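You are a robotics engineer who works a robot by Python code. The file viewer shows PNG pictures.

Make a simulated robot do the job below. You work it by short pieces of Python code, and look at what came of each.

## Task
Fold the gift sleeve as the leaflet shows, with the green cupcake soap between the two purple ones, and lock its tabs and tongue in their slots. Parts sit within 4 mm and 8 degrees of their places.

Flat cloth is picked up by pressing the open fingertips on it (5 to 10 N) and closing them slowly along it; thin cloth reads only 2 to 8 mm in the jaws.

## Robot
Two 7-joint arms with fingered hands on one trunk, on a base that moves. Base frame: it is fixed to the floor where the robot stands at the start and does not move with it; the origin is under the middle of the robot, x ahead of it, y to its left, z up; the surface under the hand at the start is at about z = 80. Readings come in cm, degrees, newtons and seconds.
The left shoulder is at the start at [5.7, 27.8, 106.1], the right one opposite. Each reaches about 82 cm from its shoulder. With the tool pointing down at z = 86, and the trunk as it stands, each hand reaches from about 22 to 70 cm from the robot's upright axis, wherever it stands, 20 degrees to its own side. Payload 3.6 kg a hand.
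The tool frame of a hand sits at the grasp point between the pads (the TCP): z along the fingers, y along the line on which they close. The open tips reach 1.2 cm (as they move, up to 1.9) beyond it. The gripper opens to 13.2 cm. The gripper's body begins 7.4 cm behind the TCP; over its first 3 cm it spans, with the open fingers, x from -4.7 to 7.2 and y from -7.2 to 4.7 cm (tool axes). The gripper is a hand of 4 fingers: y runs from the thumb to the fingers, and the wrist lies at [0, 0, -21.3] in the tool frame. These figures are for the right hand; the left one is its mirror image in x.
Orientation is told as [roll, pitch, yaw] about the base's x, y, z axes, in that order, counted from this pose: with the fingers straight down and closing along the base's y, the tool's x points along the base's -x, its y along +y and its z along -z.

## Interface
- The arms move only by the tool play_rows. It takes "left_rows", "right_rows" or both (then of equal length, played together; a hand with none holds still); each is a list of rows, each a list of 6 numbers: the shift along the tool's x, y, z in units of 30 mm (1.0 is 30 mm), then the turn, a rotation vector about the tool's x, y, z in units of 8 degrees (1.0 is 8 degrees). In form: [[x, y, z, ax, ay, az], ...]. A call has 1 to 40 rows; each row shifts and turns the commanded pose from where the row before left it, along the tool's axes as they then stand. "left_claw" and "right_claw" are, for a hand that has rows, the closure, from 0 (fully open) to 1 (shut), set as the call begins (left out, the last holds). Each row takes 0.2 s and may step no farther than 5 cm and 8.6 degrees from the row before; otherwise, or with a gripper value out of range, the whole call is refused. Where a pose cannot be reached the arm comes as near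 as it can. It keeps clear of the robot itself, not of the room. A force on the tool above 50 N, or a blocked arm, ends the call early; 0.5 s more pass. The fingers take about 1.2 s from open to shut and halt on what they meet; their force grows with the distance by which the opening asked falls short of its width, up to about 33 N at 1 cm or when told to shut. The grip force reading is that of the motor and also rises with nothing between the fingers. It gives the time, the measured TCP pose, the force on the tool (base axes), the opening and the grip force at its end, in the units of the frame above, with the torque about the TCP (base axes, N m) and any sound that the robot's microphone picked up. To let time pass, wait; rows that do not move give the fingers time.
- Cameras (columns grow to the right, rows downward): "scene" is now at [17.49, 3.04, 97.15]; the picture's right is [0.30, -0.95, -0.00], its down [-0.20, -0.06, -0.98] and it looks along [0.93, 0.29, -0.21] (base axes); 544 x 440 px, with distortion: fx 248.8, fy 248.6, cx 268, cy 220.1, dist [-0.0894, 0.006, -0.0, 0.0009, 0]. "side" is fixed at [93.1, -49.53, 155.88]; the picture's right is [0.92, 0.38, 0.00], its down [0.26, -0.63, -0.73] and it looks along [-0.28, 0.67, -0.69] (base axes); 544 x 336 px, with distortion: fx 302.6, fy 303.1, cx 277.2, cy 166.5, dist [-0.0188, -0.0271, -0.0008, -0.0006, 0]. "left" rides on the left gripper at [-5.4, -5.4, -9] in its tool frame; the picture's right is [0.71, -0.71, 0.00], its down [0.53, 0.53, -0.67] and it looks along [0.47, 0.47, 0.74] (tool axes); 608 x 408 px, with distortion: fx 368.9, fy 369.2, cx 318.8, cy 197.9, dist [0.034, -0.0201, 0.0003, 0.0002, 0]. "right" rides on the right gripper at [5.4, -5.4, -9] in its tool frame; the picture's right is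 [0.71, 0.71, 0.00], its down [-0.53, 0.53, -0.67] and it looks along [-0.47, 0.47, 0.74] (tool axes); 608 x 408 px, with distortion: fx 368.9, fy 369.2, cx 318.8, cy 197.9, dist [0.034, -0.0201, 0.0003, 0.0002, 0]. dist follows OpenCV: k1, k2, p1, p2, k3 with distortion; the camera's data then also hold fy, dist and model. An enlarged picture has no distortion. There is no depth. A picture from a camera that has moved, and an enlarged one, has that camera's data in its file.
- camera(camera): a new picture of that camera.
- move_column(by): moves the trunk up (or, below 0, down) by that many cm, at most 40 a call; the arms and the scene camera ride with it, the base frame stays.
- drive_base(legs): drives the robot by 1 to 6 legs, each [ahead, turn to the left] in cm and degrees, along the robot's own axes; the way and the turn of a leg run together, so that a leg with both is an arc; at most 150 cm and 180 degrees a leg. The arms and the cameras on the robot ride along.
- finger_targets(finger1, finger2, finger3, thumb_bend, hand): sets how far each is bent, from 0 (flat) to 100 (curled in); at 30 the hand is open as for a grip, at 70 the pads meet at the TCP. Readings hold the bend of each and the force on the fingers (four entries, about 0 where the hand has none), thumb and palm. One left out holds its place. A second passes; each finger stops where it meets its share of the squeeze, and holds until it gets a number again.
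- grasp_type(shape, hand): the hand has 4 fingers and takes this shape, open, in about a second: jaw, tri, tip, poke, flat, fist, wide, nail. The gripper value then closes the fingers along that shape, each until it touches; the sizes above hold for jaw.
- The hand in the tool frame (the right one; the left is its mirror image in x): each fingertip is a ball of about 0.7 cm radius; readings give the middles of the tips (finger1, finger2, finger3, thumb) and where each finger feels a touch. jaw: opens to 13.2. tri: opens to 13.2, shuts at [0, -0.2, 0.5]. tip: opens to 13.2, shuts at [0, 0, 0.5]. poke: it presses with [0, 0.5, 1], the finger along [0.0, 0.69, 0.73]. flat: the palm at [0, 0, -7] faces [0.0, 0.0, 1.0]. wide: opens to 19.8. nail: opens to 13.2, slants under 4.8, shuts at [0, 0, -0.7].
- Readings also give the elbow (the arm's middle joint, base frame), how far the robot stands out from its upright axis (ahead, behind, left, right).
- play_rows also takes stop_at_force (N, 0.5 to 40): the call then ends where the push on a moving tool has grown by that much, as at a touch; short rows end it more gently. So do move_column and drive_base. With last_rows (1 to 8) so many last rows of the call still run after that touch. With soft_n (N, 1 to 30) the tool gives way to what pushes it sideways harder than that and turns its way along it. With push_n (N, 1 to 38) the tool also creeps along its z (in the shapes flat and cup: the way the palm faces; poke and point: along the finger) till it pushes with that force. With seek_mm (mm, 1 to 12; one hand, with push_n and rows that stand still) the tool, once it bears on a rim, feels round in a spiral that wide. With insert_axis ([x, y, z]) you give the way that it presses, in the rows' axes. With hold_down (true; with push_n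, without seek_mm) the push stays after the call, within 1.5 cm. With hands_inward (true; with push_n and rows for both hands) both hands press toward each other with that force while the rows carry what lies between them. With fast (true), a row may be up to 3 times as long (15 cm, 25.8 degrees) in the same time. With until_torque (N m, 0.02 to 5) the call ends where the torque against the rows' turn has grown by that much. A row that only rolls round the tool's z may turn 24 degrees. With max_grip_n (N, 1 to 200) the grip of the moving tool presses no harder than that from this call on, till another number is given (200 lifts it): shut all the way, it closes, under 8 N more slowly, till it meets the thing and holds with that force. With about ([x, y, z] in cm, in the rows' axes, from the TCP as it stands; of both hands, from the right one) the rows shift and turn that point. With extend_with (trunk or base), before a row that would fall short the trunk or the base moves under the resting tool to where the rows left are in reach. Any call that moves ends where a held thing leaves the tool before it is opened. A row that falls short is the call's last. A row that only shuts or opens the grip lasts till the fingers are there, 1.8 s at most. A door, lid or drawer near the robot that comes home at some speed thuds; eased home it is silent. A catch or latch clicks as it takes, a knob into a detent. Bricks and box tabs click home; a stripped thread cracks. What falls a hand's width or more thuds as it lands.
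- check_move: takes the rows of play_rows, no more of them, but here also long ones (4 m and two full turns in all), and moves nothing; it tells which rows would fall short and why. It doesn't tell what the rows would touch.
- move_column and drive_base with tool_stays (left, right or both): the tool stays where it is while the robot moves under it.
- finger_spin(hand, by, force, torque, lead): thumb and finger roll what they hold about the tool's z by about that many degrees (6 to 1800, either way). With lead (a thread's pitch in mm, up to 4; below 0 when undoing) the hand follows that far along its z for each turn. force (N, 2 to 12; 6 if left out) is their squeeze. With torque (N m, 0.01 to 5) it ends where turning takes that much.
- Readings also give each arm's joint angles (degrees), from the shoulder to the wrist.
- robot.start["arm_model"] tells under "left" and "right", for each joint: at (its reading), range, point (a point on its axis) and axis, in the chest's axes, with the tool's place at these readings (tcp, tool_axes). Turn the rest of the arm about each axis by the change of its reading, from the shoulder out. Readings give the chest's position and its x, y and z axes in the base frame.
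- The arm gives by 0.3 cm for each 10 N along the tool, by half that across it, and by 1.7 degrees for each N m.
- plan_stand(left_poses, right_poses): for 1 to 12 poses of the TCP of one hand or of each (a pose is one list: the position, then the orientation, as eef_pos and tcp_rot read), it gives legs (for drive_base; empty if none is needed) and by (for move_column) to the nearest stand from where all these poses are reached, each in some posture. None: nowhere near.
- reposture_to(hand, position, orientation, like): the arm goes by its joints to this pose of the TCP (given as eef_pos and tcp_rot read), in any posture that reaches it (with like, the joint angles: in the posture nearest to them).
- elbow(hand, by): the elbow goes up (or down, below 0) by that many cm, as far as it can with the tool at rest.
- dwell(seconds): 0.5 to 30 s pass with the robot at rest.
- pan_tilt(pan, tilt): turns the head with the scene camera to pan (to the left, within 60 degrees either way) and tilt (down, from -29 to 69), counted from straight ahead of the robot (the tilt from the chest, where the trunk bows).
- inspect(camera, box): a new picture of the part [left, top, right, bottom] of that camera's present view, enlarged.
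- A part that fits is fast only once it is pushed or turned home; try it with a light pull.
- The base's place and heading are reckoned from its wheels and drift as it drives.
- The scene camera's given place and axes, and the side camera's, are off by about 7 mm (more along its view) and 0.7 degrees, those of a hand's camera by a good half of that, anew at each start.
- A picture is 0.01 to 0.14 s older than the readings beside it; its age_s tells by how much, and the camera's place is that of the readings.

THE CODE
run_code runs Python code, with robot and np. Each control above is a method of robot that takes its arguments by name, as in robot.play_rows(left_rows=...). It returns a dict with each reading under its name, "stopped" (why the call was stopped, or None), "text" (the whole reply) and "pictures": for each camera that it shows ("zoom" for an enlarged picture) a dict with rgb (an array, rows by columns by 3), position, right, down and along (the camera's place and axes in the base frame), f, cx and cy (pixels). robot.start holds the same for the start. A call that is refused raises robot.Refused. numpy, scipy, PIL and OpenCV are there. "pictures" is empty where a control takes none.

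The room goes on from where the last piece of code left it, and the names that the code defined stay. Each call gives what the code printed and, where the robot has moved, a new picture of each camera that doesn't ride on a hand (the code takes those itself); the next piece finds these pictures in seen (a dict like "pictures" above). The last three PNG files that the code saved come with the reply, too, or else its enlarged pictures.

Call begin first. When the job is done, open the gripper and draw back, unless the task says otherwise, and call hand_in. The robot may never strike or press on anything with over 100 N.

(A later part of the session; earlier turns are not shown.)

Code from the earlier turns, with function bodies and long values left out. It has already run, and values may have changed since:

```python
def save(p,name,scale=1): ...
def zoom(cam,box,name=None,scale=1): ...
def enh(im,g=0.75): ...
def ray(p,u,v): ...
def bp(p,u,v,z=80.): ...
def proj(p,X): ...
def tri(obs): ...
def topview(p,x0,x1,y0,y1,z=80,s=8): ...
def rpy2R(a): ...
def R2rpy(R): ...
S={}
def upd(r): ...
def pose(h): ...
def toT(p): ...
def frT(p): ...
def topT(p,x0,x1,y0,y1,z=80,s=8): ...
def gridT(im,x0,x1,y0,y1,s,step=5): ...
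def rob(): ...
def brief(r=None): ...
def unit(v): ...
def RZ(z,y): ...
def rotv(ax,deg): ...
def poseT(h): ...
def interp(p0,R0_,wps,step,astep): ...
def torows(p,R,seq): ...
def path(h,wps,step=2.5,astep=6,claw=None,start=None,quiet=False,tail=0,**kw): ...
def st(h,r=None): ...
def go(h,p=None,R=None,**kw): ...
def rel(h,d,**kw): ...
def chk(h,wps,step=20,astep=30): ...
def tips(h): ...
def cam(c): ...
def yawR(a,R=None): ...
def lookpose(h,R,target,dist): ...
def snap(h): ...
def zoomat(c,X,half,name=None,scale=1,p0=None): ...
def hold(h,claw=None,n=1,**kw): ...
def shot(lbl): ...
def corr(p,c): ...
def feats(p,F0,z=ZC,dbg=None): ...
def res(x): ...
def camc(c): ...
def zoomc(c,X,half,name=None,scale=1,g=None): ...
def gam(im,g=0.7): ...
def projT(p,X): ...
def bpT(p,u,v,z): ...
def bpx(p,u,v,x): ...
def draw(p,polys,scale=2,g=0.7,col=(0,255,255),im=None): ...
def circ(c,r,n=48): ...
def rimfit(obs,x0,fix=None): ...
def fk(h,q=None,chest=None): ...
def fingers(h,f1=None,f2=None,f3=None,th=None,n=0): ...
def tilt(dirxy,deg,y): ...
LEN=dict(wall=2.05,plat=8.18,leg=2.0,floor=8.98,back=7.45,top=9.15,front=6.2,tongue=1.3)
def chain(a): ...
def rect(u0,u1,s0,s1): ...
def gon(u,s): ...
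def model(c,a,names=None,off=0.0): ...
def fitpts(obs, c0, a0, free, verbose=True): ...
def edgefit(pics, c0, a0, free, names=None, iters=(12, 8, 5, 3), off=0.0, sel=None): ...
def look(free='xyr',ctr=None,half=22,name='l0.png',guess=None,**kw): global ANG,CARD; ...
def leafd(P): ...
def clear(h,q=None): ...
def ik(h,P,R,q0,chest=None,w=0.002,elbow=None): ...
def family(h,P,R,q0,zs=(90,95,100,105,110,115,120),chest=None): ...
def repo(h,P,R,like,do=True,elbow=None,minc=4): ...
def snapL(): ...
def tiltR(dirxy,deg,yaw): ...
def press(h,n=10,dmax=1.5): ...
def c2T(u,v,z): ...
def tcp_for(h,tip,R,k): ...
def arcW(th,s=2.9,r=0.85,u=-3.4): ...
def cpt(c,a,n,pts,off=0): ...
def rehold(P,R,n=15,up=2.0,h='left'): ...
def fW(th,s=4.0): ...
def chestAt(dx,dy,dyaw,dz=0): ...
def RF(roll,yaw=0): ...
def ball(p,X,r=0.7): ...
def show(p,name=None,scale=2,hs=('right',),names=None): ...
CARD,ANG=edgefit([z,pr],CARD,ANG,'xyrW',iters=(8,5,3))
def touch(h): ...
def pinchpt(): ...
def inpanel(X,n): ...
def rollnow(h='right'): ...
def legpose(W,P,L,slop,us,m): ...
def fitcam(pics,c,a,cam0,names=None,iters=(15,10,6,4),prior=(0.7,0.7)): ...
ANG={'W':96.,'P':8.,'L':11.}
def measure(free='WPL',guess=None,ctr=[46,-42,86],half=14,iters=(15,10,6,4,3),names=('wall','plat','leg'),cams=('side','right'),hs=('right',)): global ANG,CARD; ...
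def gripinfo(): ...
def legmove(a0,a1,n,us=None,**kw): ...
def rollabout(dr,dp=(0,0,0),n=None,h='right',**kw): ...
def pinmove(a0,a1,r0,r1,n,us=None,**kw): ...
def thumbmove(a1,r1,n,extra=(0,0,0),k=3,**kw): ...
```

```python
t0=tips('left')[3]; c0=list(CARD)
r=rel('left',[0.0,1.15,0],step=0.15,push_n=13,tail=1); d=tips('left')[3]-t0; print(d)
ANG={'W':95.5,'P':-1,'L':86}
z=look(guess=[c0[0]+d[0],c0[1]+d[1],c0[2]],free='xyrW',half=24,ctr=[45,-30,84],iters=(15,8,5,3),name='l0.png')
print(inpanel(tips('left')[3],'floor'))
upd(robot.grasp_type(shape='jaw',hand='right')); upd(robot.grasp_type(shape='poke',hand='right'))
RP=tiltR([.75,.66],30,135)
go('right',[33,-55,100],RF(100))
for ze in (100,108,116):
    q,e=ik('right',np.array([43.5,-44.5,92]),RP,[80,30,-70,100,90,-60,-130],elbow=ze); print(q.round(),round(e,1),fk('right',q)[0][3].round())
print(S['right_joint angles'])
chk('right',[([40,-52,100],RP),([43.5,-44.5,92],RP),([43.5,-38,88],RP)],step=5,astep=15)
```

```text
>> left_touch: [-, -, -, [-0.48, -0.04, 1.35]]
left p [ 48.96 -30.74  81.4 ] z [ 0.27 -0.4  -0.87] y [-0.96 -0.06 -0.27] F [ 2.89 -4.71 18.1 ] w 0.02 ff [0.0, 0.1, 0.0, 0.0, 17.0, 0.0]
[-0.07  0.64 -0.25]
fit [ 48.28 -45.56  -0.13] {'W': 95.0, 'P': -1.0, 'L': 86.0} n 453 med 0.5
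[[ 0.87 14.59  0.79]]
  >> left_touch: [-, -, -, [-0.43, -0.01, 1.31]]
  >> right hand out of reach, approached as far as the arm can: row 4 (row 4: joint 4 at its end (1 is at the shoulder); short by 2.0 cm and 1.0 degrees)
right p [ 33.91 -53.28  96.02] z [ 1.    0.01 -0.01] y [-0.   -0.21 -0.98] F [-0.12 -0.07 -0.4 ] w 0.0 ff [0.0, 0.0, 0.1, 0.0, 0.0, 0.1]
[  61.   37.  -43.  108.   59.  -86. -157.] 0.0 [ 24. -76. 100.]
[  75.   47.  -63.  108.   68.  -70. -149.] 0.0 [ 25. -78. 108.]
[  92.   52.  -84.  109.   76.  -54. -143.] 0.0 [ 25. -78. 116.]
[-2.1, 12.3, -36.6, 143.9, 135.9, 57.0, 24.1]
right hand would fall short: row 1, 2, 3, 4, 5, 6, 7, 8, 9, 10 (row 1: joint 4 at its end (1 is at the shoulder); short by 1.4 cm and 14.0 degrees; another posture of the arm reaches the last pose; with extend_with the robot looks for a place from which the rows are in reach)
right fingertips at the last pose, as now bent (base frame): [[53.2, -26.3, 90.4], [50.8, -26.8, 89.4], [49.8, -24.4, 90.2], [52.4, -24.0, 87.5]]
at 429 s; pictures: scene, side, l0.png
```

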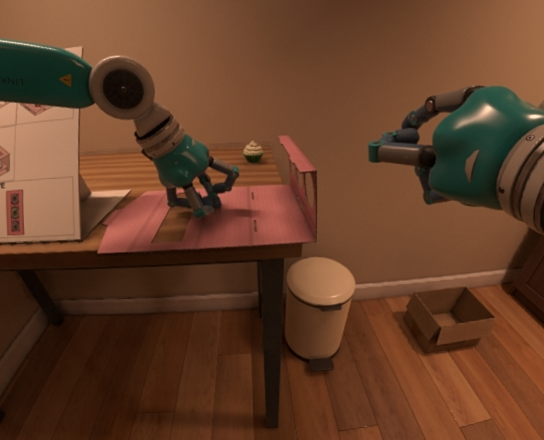

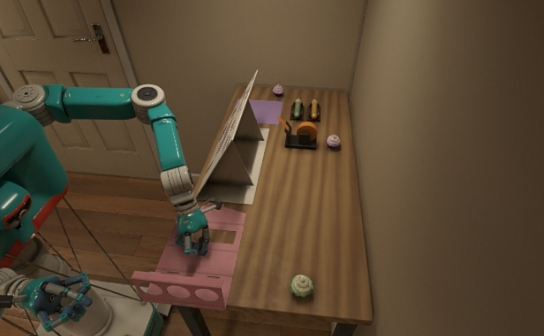

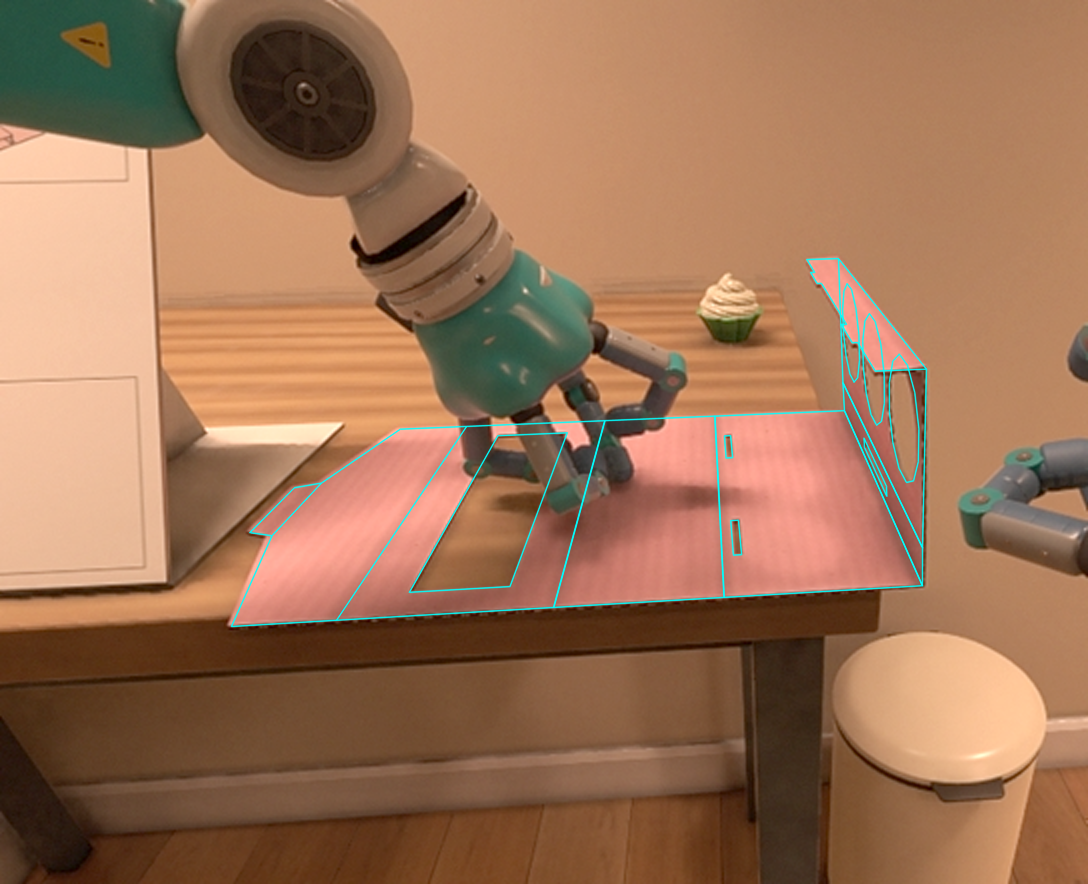

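```python
r=hold('left',n=5,push_n=24,hold_down=True); st('left',r)
go('right',[33,-60,90],RF(100))
q=repo('right',[34,-62,100],RP,[75,47,-63,120,68,-70,-149],elbow=106,do=False)
q=repo('right',[34,-62,100],RP,[75,47,-63,120,-112,70,31],elbow=106,do=False)
```

```text
>> left_touch: [-, -, -, [-0.44, -0.01, 1.28]]
left p [ 48.93 -30.8   81.55] z [ 0.28 -0.4  -0.87] y [-0.96 -0.06 -0.28] F [ 4.8  -0.68 26.2 ] w 0.02 ff [0.0, 0.0, 0.1, 0.1, 26.5, 0.0]
  >> left_touch: [-, -, -, [-0.44, 0.01, 1.21]]
right p [ 33.03 -60.    89.98] z [ 1.   -0.    0.01] y [ 0.   -0.17 -0.99] F [0.56 0.15 0.3 ] w 0.0 ff [0.0, 0.0, 0.0, 0.1, 0.0, 0.0]
q [  45.   71.  -17.  130.   87.  -87. -164.] err 0.0 min leaflet clearance 37.9 tcp path [[33.0, -60.0, 90.0], [34.0, -54.0, 99.0], [31.0, -49.0, 104.0], [28.0, -45.0, 103.0], [28.0, -46.0, 100.0], [30.0, -52.0, 98.0], [34.0, -62.0, 100.0]]
q [ 45.  71. -17. 130. -93.  87.  16.] err 0.0 min leaflet clearance 44.7 tcp path [[33.0, -60.0, 90.0], [33.0, -66.0, 103.0], [26.0, -64.0, 115.0], [15.0, -57.0, 118.0], [11.0, -51.0, 109.0], [19.0, -52.0, 99.0], [34.0, -62.0, 100.0]]
at 432 s; pictures: scene, side
```

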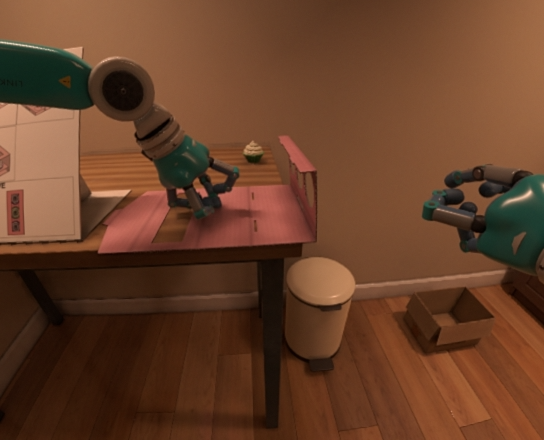

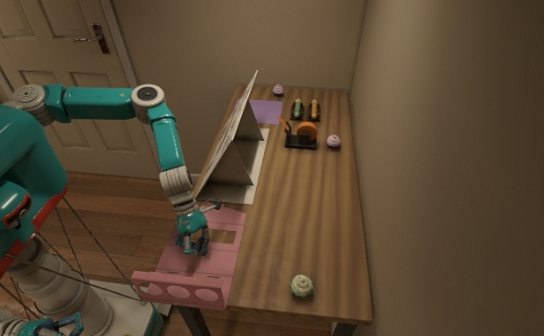

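```python
RP=tiltR([.75,.66],30,125)
q=repo('right',[35,-60,99],RP,[75,47,-63,120,68,-70,-140],elbow=112)
tp=np.array(S['right_fingertips'][3]); print(tp)
def cornerpos(W,P,nang,rad=0.0,u=-4.5,r=0.85):
    X=cpt(CARD,{'W':W,'P':P},'plat',(u,LEN['plat']))[0]; W0=c2T(u,0,0)
    return X+r*np.array([0,np.sin(np.radians(nang)),np.cos(np.radians(nang))])-rad*unit(X-W0)
X=cpt(CARD,ANG,'leg',(-4.5,0.3),-0.85)[0]; print(X)
go('right',X+[0,0,4]-RP@tp,RP); go('right',X+[0,0,0.6]-RP@tp,RP,tail=2); go('right',X+[0,0,0.6]-RP@tp,RP,tail=2); print(S['right_joint angles'],tips('right')[3])
r=rel('right',[0,0,-1.0],step=0.08,stop_at_force=2,tail=3)
pics=measure('xyrWL',names=('floor','wall','plat','leg'),cams=('scene','side')); print(inpanel(tips('right')[3],'leg'))
```

```text
q [  60.   79.  -40.  130.   88.  -72. -150.] err 0.0 min leaflet clearance 35.5 tcp path [[33.0, -60.0, 90.0], [34.0, -53.0, 99.0], [31.0, -46.0, 103.0], [28.0, -42.0, 102.0], [27.0, -44.0, 99.0], [30.0, -50.0, 96.0], [35.0, -60.0, 99.0]]
  >> left_touch: [-, -, -, [-0.41, 0.0, 1.24]]
right p [ 34.97 -60.    99.  ] z [ 0.37  0.33 -0.87] y [-0.72 -0.48 -0.5 ] F [0.37 0.2  0.8 ] w 0.0 ff [0.0, 0.1, 0.1, 0.1, 0.0, 0.1]
[58.4, 78.7, -37.8, 129.9, 88.0, -73.0, -150.4] {'upper': 68.1, 'fore': 58.6, 'hand': 46.8, 'cam': 53.6, 'tips': 49.2}
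[-0.03  0.    0.53]
[ 43.78 -44.5   91.15]
  >> left_touch: [-, -, -, [-0.37, 0.06, 1.31]]
right p [ 43.52 -44.61  95.6 ] z [ 0.38  0.33 -0.87] y [-0.72 -0.49 -0.5 ] F [-0.64  1.02  0.2 ] w 0.0 ff [0.0, 0.0, 0.0, 0.0, 0.0, 0.0]
  >> left_touch: [-, -, -, [-0.43, 0.02, 1.3]]
right p [ 43.65 -44.8   92.09] z [ 0.38  0.33 -0.86] y [-0.72 -0.48 -0.5 ] F [0.37 0.2  0.8 ] w 0.0 ff [0.0, 0.1, 0.1, 0.1, 0.1, 0.0]
  >> left_touch: [-, -, -, [-0.36, 0.03, 1.27]]
right p [ 43.62 -44.66  92.27] z [ 0.38  0.33 -0.86] y [-0.72 -0.48 -0.5 ] F [ 0.17 -0.47 -0.7 ] w 0.0 ff [0.0, 0.0, 0.1, 0.0, 0.0, 0.0]
[70.1, 44.6, -55.7, 108.3, 65.9, -75.6, -141.0] [ 43.81 -44.47  91.81]
STOPPED: stopped in row 12 (right hand): the force on the tool changed by as much as was asked; the commanded pose now lies on the row's line, as far along as the tool got
  >> left_touch: [-, -, -, [-0.48, -0.02, 1.34]]
  >> right_touch: [-, -, -, [0.43, 0.03, 1.34]]
right p [ 43.64 -44.7   91.63] z [ 0.38  0.33 -0.86] y [-0.72 -0.48 -0.5 ] F [0.87 0.47 0.  ] w 0.0 ff [0.1, 0.1, 0.0, 0.1, 0.8, 0.1]
fit [ 48.26 -45.6    0.09] {'W': 95.2, 'P': -1.0, 'L': 87.5} n 497 med 0.76
[[-4.44  0.28 -0.88]]
at 443 s; pictures: scene, side, l0.png, l1.png
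```

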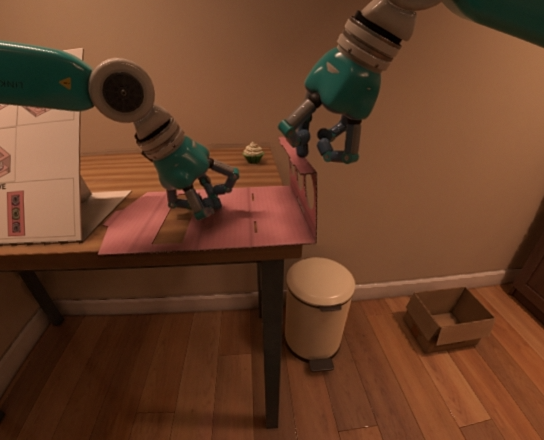

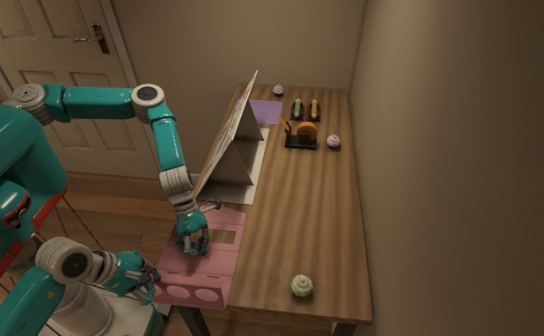

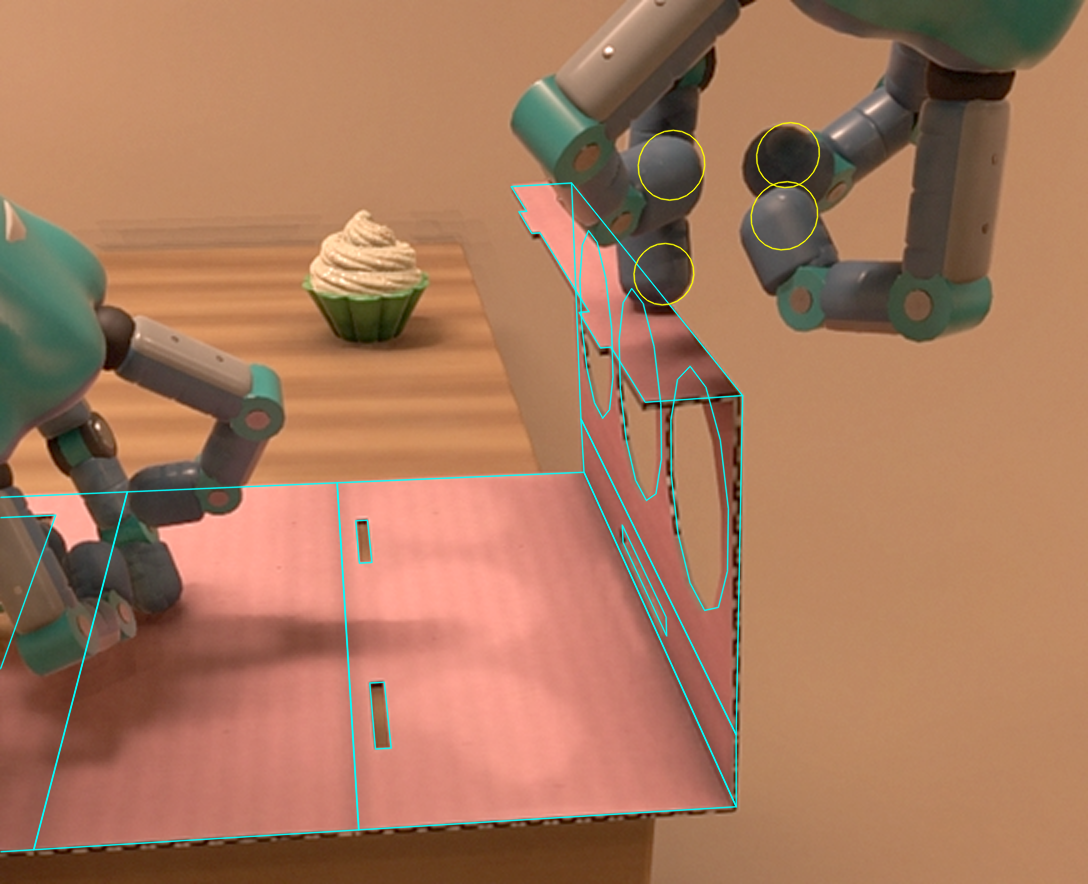

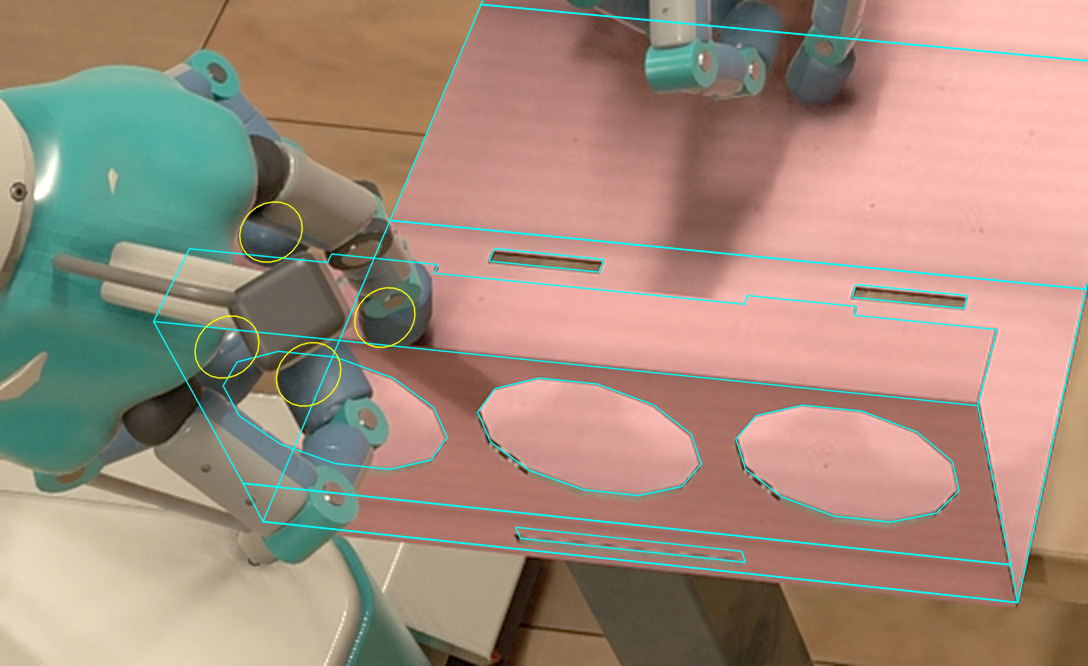

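```python
def cornermove(a0,a1,rad0,rad1,rot1,n,nang=(18,18),**kw):
    R0_=poseT('right')[1]; m=np.array(S['right_fingertips'][3]); seq=[]
    for t in np.linspace(0,1,n+1)[1:]:
        W,P=np.array(a0,float)+(np.array(a1,float)-a0)*t; R=rotv([1,0,0],-rot1*t)@R0_
        seq.append((cornerpos(W,P,nang[0]+(nang[1]-nang[0])*t,rad0+(rad1-rad0)*t,r=0.9)-R@m,R))
    r=path('right',seq,step=0.5,astep=4,tail=3,**kw); print('F',toT(S['right_mean force']),'left F',toT(S['left_mean force'])); return r
ALLP=('floor','wall','plat','leg')
cornermove((95,-1),(95,-1),0,0.2,0,2)
cornermove((95,-1),(108,8),0.2,0.35,4,10,nang=(18,22))
pics=measure('xyrZWPL',{'W':110,'P':6,'L':92,'Z':0},names=ALLP,cams=('scene','side')); print(inpanel(tips('right')[3],'leg'))
```

```text
>> left_touch: [-, -, -, [-0.46, -0.01, 1.3]]
  >> right_touch: [-, -, -, [0.38, -0.05, 1.22]]
right p [ 43.59 -44.7   91.63] z [ 0.38  0.33 -0.86] y [-0.72 -0.48 -0.5 ] F [0.17 0.58 3.8 ] w 0.0 ff [0.0, 0.0, 0.0, 0.0, 3.7, 0.0]
F [-0.12 -0.13  3.17] left F [ 4.92 -1.28 26.67]
  >> left_touch: [-, -, -, [-0.39, -0.01, 1.27]]
  >> right_touch: [-, -, -, [0.37, -0.18, 1.31]]
right p [ 43.48 -41.3   90.6 ] z [ 0.38  0.28 -0.88] y [-0.71 -0.52 -0.47] F [2.05 2.73 8.  ] w 0.0 ff [0.0, 0.1, 0.1, 0.1, 8.2, 0.0]
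F [1.26 3.58 7.82] left F [ 5.36 -1.6  26.03]
fit [ 48.23 -45.65  -0.03] {'W': 110.2, 'P': 5.9, 'L': 84.0, 'Z': -0.1} n 486 med 0.56
[[-4.49 -0.05 -0.83]]
at 446 s; pictures: scene, side, l0.png, l1.png
```

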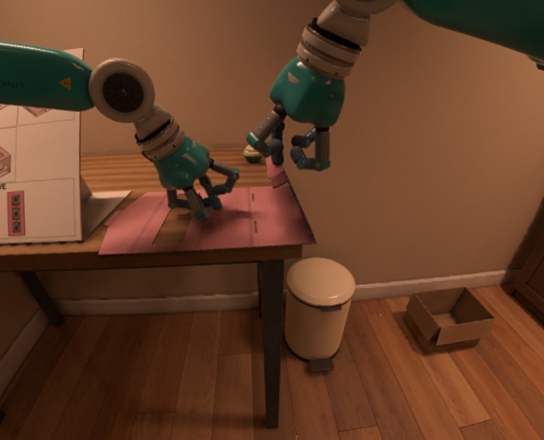

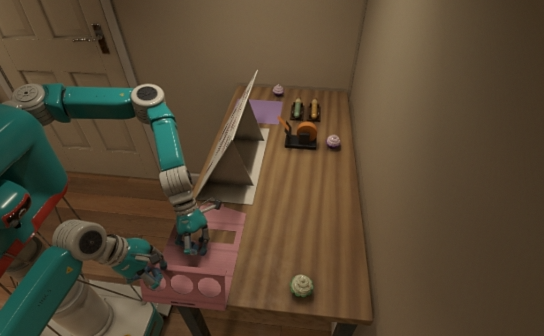

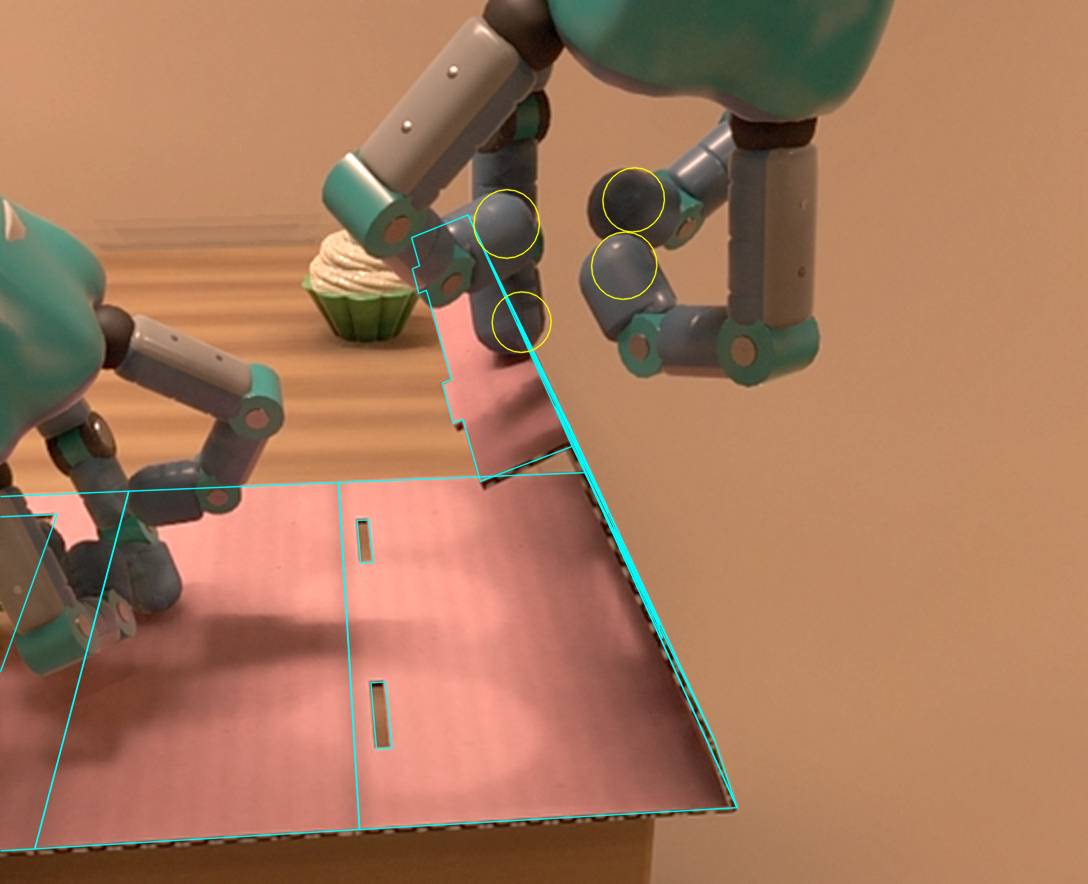

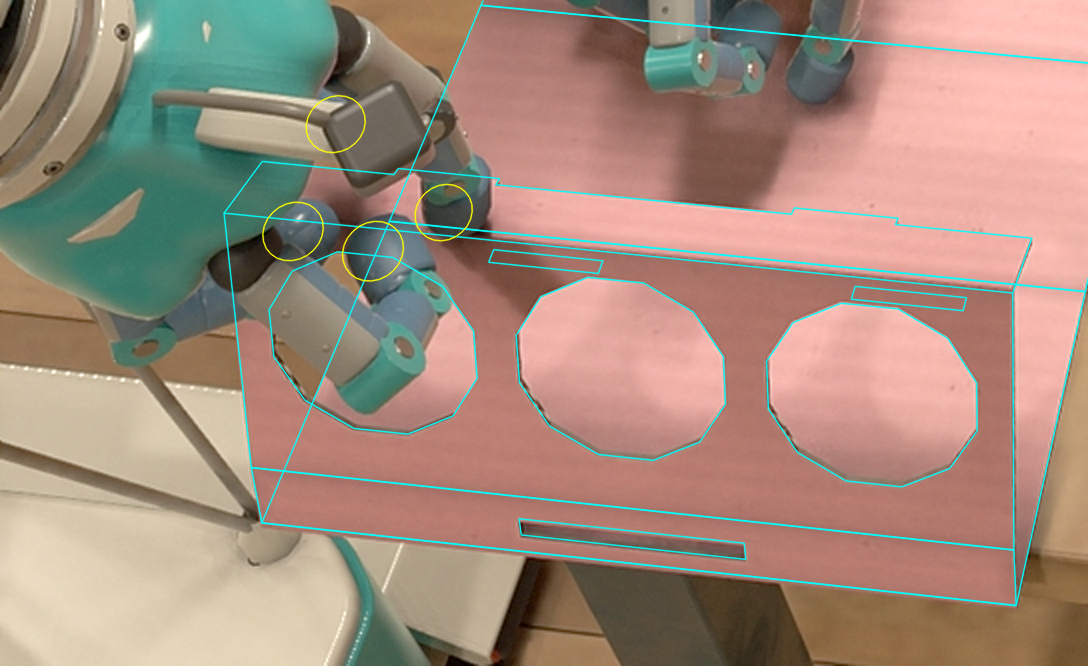

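```python
def polar(dang,drad,rot,n):
    # move the thumb tip round the wall crease (dang, deg) and toward it (drad, cm)
    X=tips('right')[3]; W0=c2T(inpanel(X,'floor')[0][0],0,0); R0_=poseT('right')[1]; m=np.array(S['right_fingertips'][3]); seq=[]
    for t in np.linspace(0,1,n+1)[1:]:
        d=rotv([1,0,0],-dang*t)@(X-W0); d=d*(1-drad*t/np.linalg.norm(d)); R=rotv([1,0,0],-rot*t)@R0_; seq.append((W0+d-R@m,R))
    r=path('right',seq,step=0.5,astep=4,tail=3,quiet=True); print(r['stopped'],'F',toT(S['right_mean force']),'left F',toT(S['left_mean force']),[l for l in r['text'].split('\n') if 'short' in l or 'sound' in l]); return r
for k in range(2):
    polar(4,0.3,4,5)
    pics=measure('xyrZWPL',{'P':ANG['P']+4},names=ALLP,cams=('scene','side')); print(inpanel(tips('right')[3],'leg'))
```

```text
None F [ 1.78  5.78 10.29] left F [ 5.31 -1.7  25.99] []
fit [ 48.21 -45.62   0.11] {'W': 116.2, 'P': 5.0, 'L': 88.2, 'Z': -1.2} n 503 med 0.75
[[-4.41 -0.06 -0.94]]
None F [ 0.84  8.73 13.39] left F [ 5.27 -2.75 25.76] []
fit [ 48.2  -45.64   0.04] {'W': 114.5, 'P': 11.4, 'L': 94.5, 'Z': -0.9} n 521 med 0.86
[[-4.48 -0.18 -1.  ]]
at 450 s; pictures: scene, side, l0.png, l1.png
```

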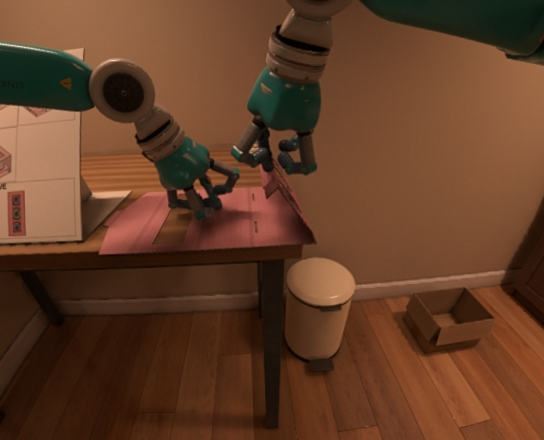

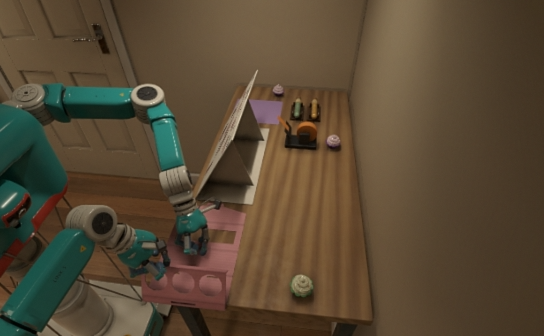

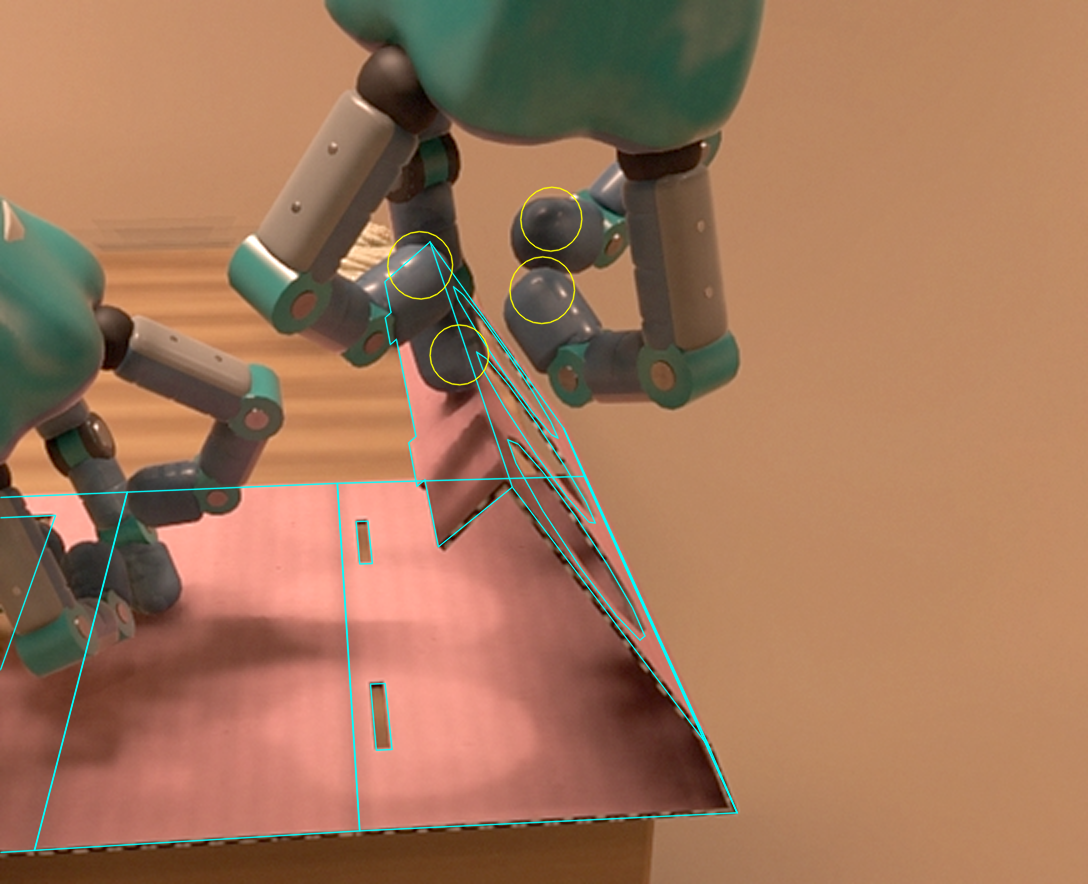

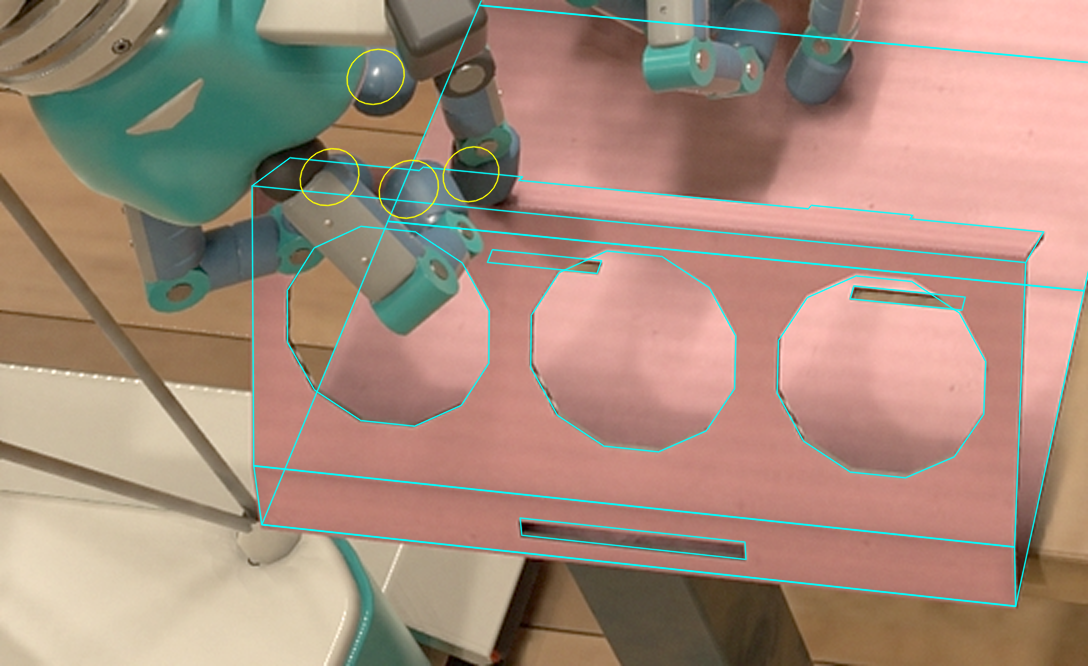

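```python
for k in range(3):
    polar(2,0.28,1,5)
    pics=measure('xyrZWPL',{'P':ANG['P']+9,'W':ANG['W']-5},names=ALLP,cams=('scene','side')); print(inpanel(tips('right')[3],'leg'))
    if np.linalg.norm(S['right_mean force'])>24: break
```

```text
None F [1.58 2.94 4.12] left F [ 5.03 -1.68 26.27] []
fit [ 48.15 -45.59   0.22] {'W': 73.8, 'P': 61.4, 'L': 77.5, 'Z': 1.0} n 415 med 0.97
[[-4.76 -0.28 -0.3 ]]
None F [-1.2   2.29  3.31] left F [ 4.79 -1.54 26.27] []
fit [ 48.19 -45.67   0.05] {'W': 88.1, 'P': 37.8, 'L': 87.7, 'Z': -0.3} n 464 med 0.83
[[-4.56  1.62  0.24]]
None F [-1.58  2.86  3.36] left F [ 4.15 -0.19 27.98] []
fit [ 48.22 -45.67   0.16] {'W': 91.3, 'P': 34.8, 'L': 115.6, 'Z': -0.2} n 509 med 0.7
[[-4.69  1.81 -0.4 ]]
at 456 s; pictures: scene, side, l0.png, l1.png
```

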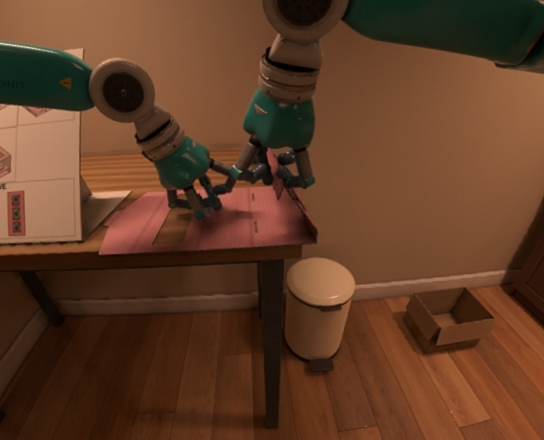

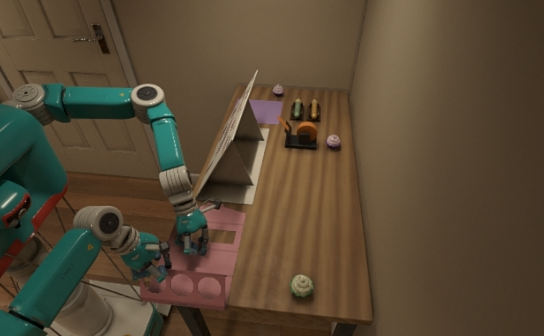

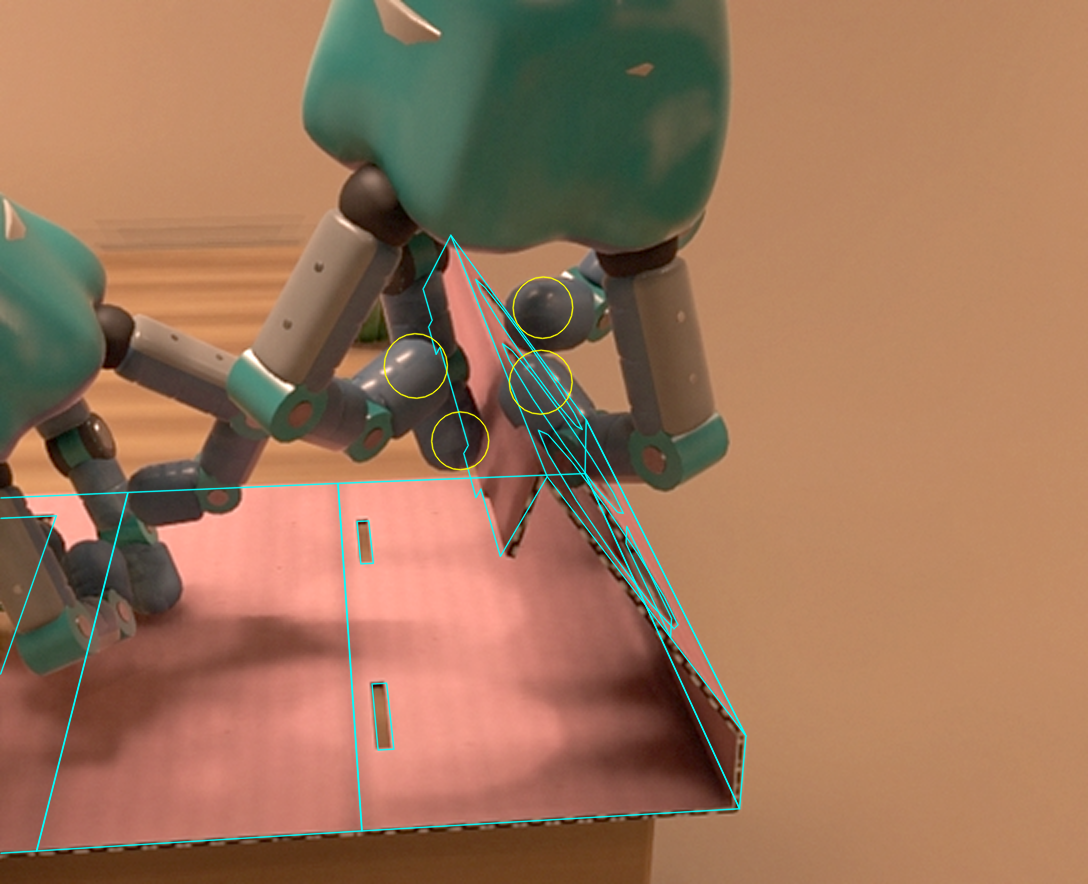

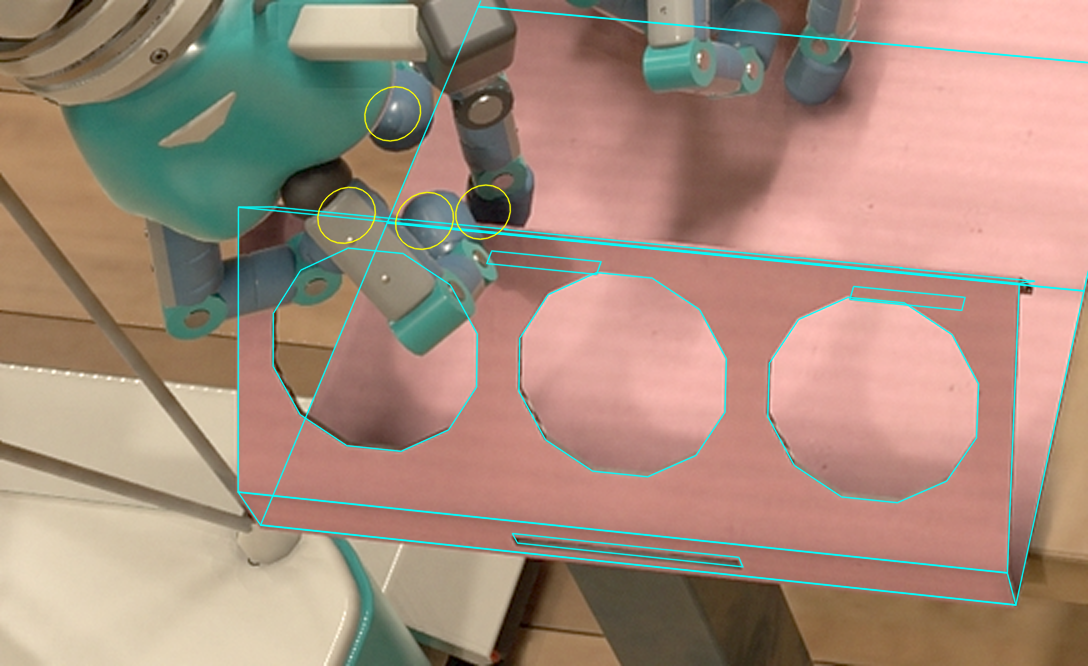

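```python
print(S['right_finger forces'])
path('right',[(poseT('right')[0]+[0,0.4,1.2],None),(poseT('right')[0]+[0,0,3],None),(poseT('right')[0]+[-3,-6,7],None)],step=0.5,tail=2)
pics=measure('xyrWPL',{'P':22,'W':93,'L':88,'Z':0},names=ALLP,cams=('scene','side'),iters=(25,15,10,6,4,3))
```

```text
[0.0, 0.4, 0.1, 0.1, 3.9, 0.1]
  >> left_touch: [-, -, -, [-0.38, 0.01, 1.25]]
right p [ 40.58 -45.94  94.62] z [ 0.37  0.1  -0.92] y [-0.72 -0.6  -0.35] F [0.06 0.19 0.9 ] w 0.0 ff [0.0, 0.0, 0.0, 0.0, 0.1, 0.0]
fit [ 48.21 -45.65   0.01] {'W': 93.4, 'P': 23.3, 'L': 89.6, 'Z': 0.0} n 542 med 0.48
at 461 s; pictures: scene, side, l0.png, l1.png
```

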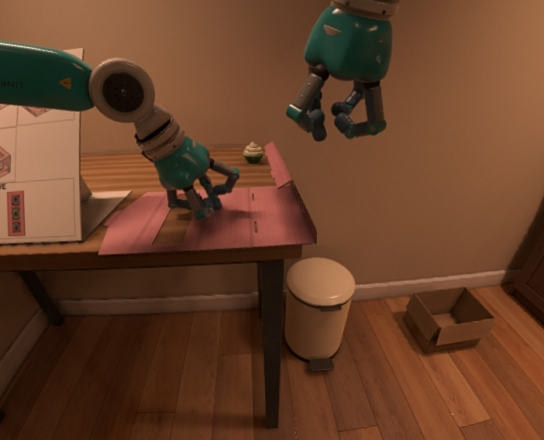

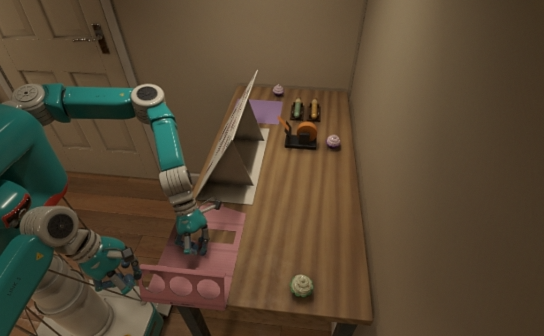

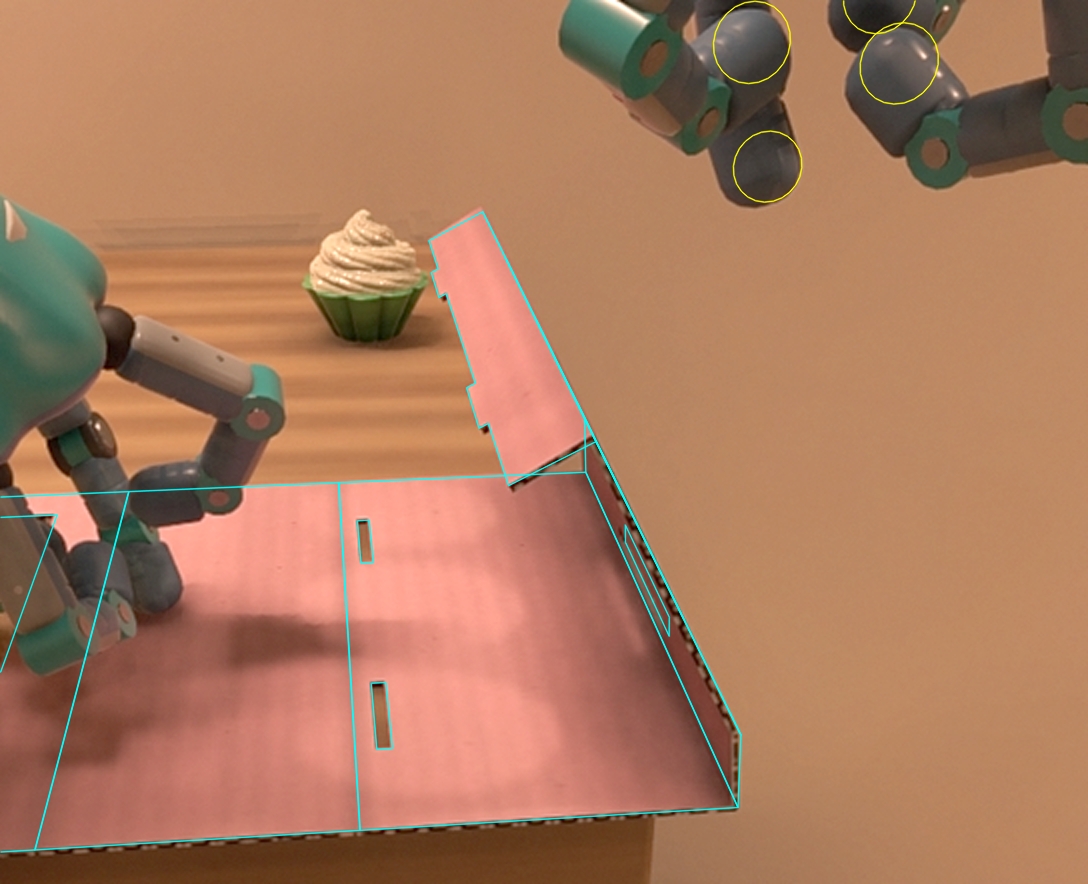

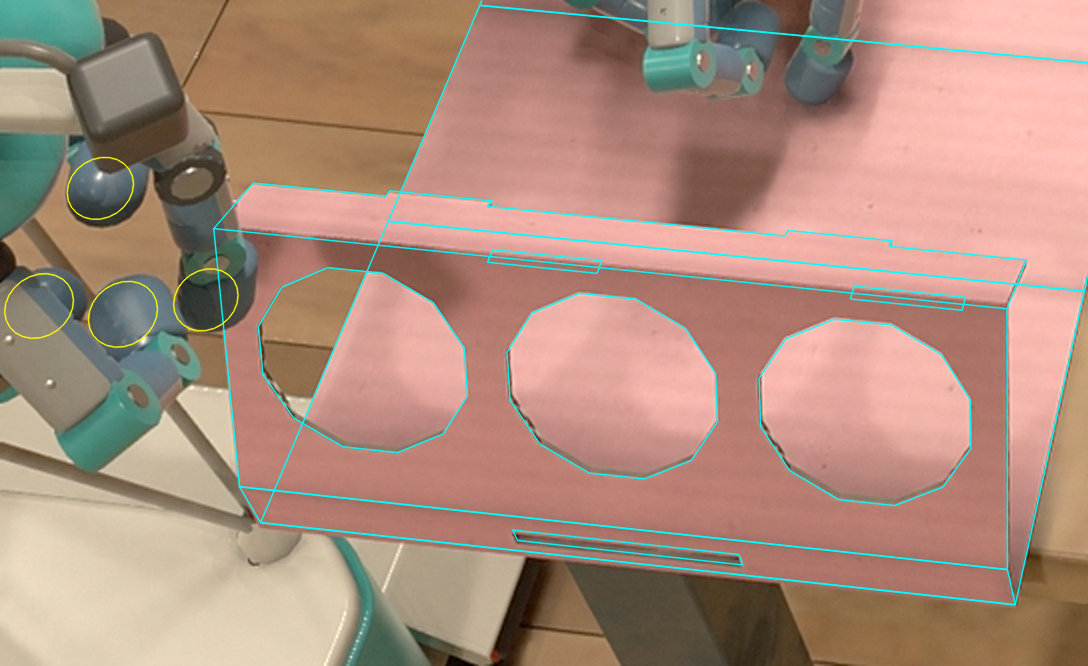

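```python
go('right',[35,-60,98],None)
q=repo('right',[32,-56,90],RF(116),[30,25,-62,130,129,81,45],elbow=87,do=False)
```

```text
>> left_touch: [-, -, -, [-0.36, 0.01, 1.32]]
right p [ 35.05 -59.87  97.96] z [ 0.37  0.1  -0.92] y [-0.72 -0.6  -0.35] F [ 0.11 -0.34  0.  ] w 0.0 ff [0.0, 0.1, 0.1, 0.1, 0.0, 0.0]
q [ 14.  45. -62. 140. 123.  77.  53.] err 0.0 min leaflet clearance 32.9 tcp path [[35.0, -60.0, 98.0], [30.0, -49.0, 94.0], [26.0, -41.0, 96.0], [26.0, -39.0, 100.0], [30.0, -41.0, 102.0], [33.0, -48.0, 99.0], [32.0, -56.0, 90.0]]
at 464 s; pictures: scene, side
```

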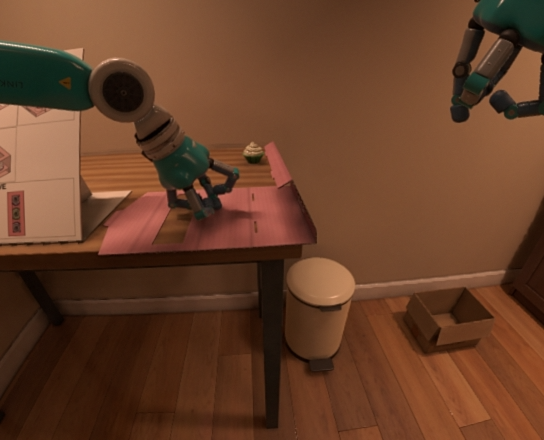

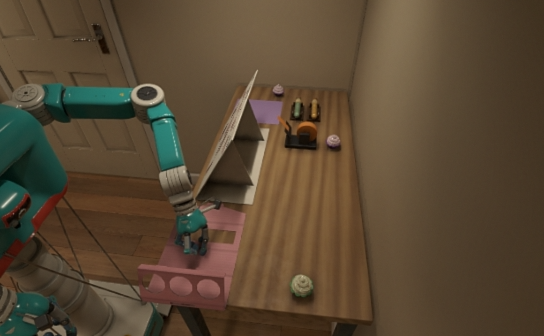

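```python
q=repo('right',[32,-56,90],RF(116),[30,25,-62,130,129,81,45],elbow=87)
fingers('right',None,62,None,64,n=3)
mid=pinchpt(); R=RF(ANG['W']+ANG['P']+ANG['L']-90-4,CARD[2]); Pp=cpt(CARD,ANG,'leg',(-9.45,1.05))[0]; print(Pp,mid)
go('right',Pp-R@mid-[4,0,0],R,step=1.5,tail=1)
go('right',Pp-R@mid-[2.5,0,0],R,step=1.5,tail=1); print(S['right_joint angles'])
pics=measure('xyrWPL',names=ALLP,cams=('side','right'),iters=(6,4,3)); print(inpanel(tips('right')[[1,3]],'leg'))
```

```text
q [ 14.  45. -62. 140. 123.  77.  53.] err 0.0 min leaflet clearance 32.9 tcp path [[35.0, -60.0, 98.0], [30.0, -49.0, 94.0], [26.0, -41.0, 96.0], [26.0, -39.0, 100.0], [30.0, -41.0, 102.0], [33.0, -48.0, 99.0], [32.0, -56.0, 90.0]]
  >> left_touch: [-, -, -, [-0.38, 0.13, 1.28]]
right p [ 32.   -56.04  89.9 ] z [ 1. -0.  0.] y [ 0.   -0.44 -0.9 ] F [0.05 0.51 1.  ] w 0.0 ff [0.0, 0.0, 0.1, 0.0, 0.1, 0.1]
[59.2, 48.7, -107.8, 140.3, 134.1, 113.2, 79.6] {'upper': 66.8, 'fore': 49.7, 'hand': 41.2, 'cam': 51.2, 'tips': 44.0}
right bend [76.0, 62.0, 76.0, 65.0] tips [[2.01, 0.0, -2.64], [-0.01, 1.96, 0.53], [-1.94, -0.06, -2.67], [-0.04, -1.36, 0.37]] ff [0.1, 0.1, 0.0, 0.1, 0.0, 0.1]
[ 38.76 -40.91  88.99] [-0.03  0.3   0.45]
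  >> left_touch: [-, -, -, [-0.48, 0.03, 1.3]]
right p [ 34.33 -40.74  89.42] z [ 1.  0. -0.] y [ 0.   -0.39 -0.92] F [ 0.29 -0.08 -0.2 ] w 2.37 ff [0.1, 0.0, 0.0, 0.0, 0.0, 0.1]
  >> left_touch: [-, -, -, [-0.4, -0.05, 1.24]]
right p [ 35.76 -40.81  89.25] z [ 1. -0.  0.] y [ 0.   -0.38 -0.93] F [-0.12 -0.07 -0.2 ] w 2.37 ff [0.0, 0.0, 0.1, 0.1, 0.0, 0.1]
[39.2, 19.4, -77.4, 118.2, 128.2, 96.3, 57.0]
fit [ 48.18 -45.75   0.06] {'W': 96.7, 'P': 19.9, 'L': 89.1, 'Z': 0.0} n 478 med 0.46
[[-11.87   1.18   1.69]
 [-12.04   0.99  -1.64]]
at 475 s; pictures: scene, side, l0.png, l1.png
```

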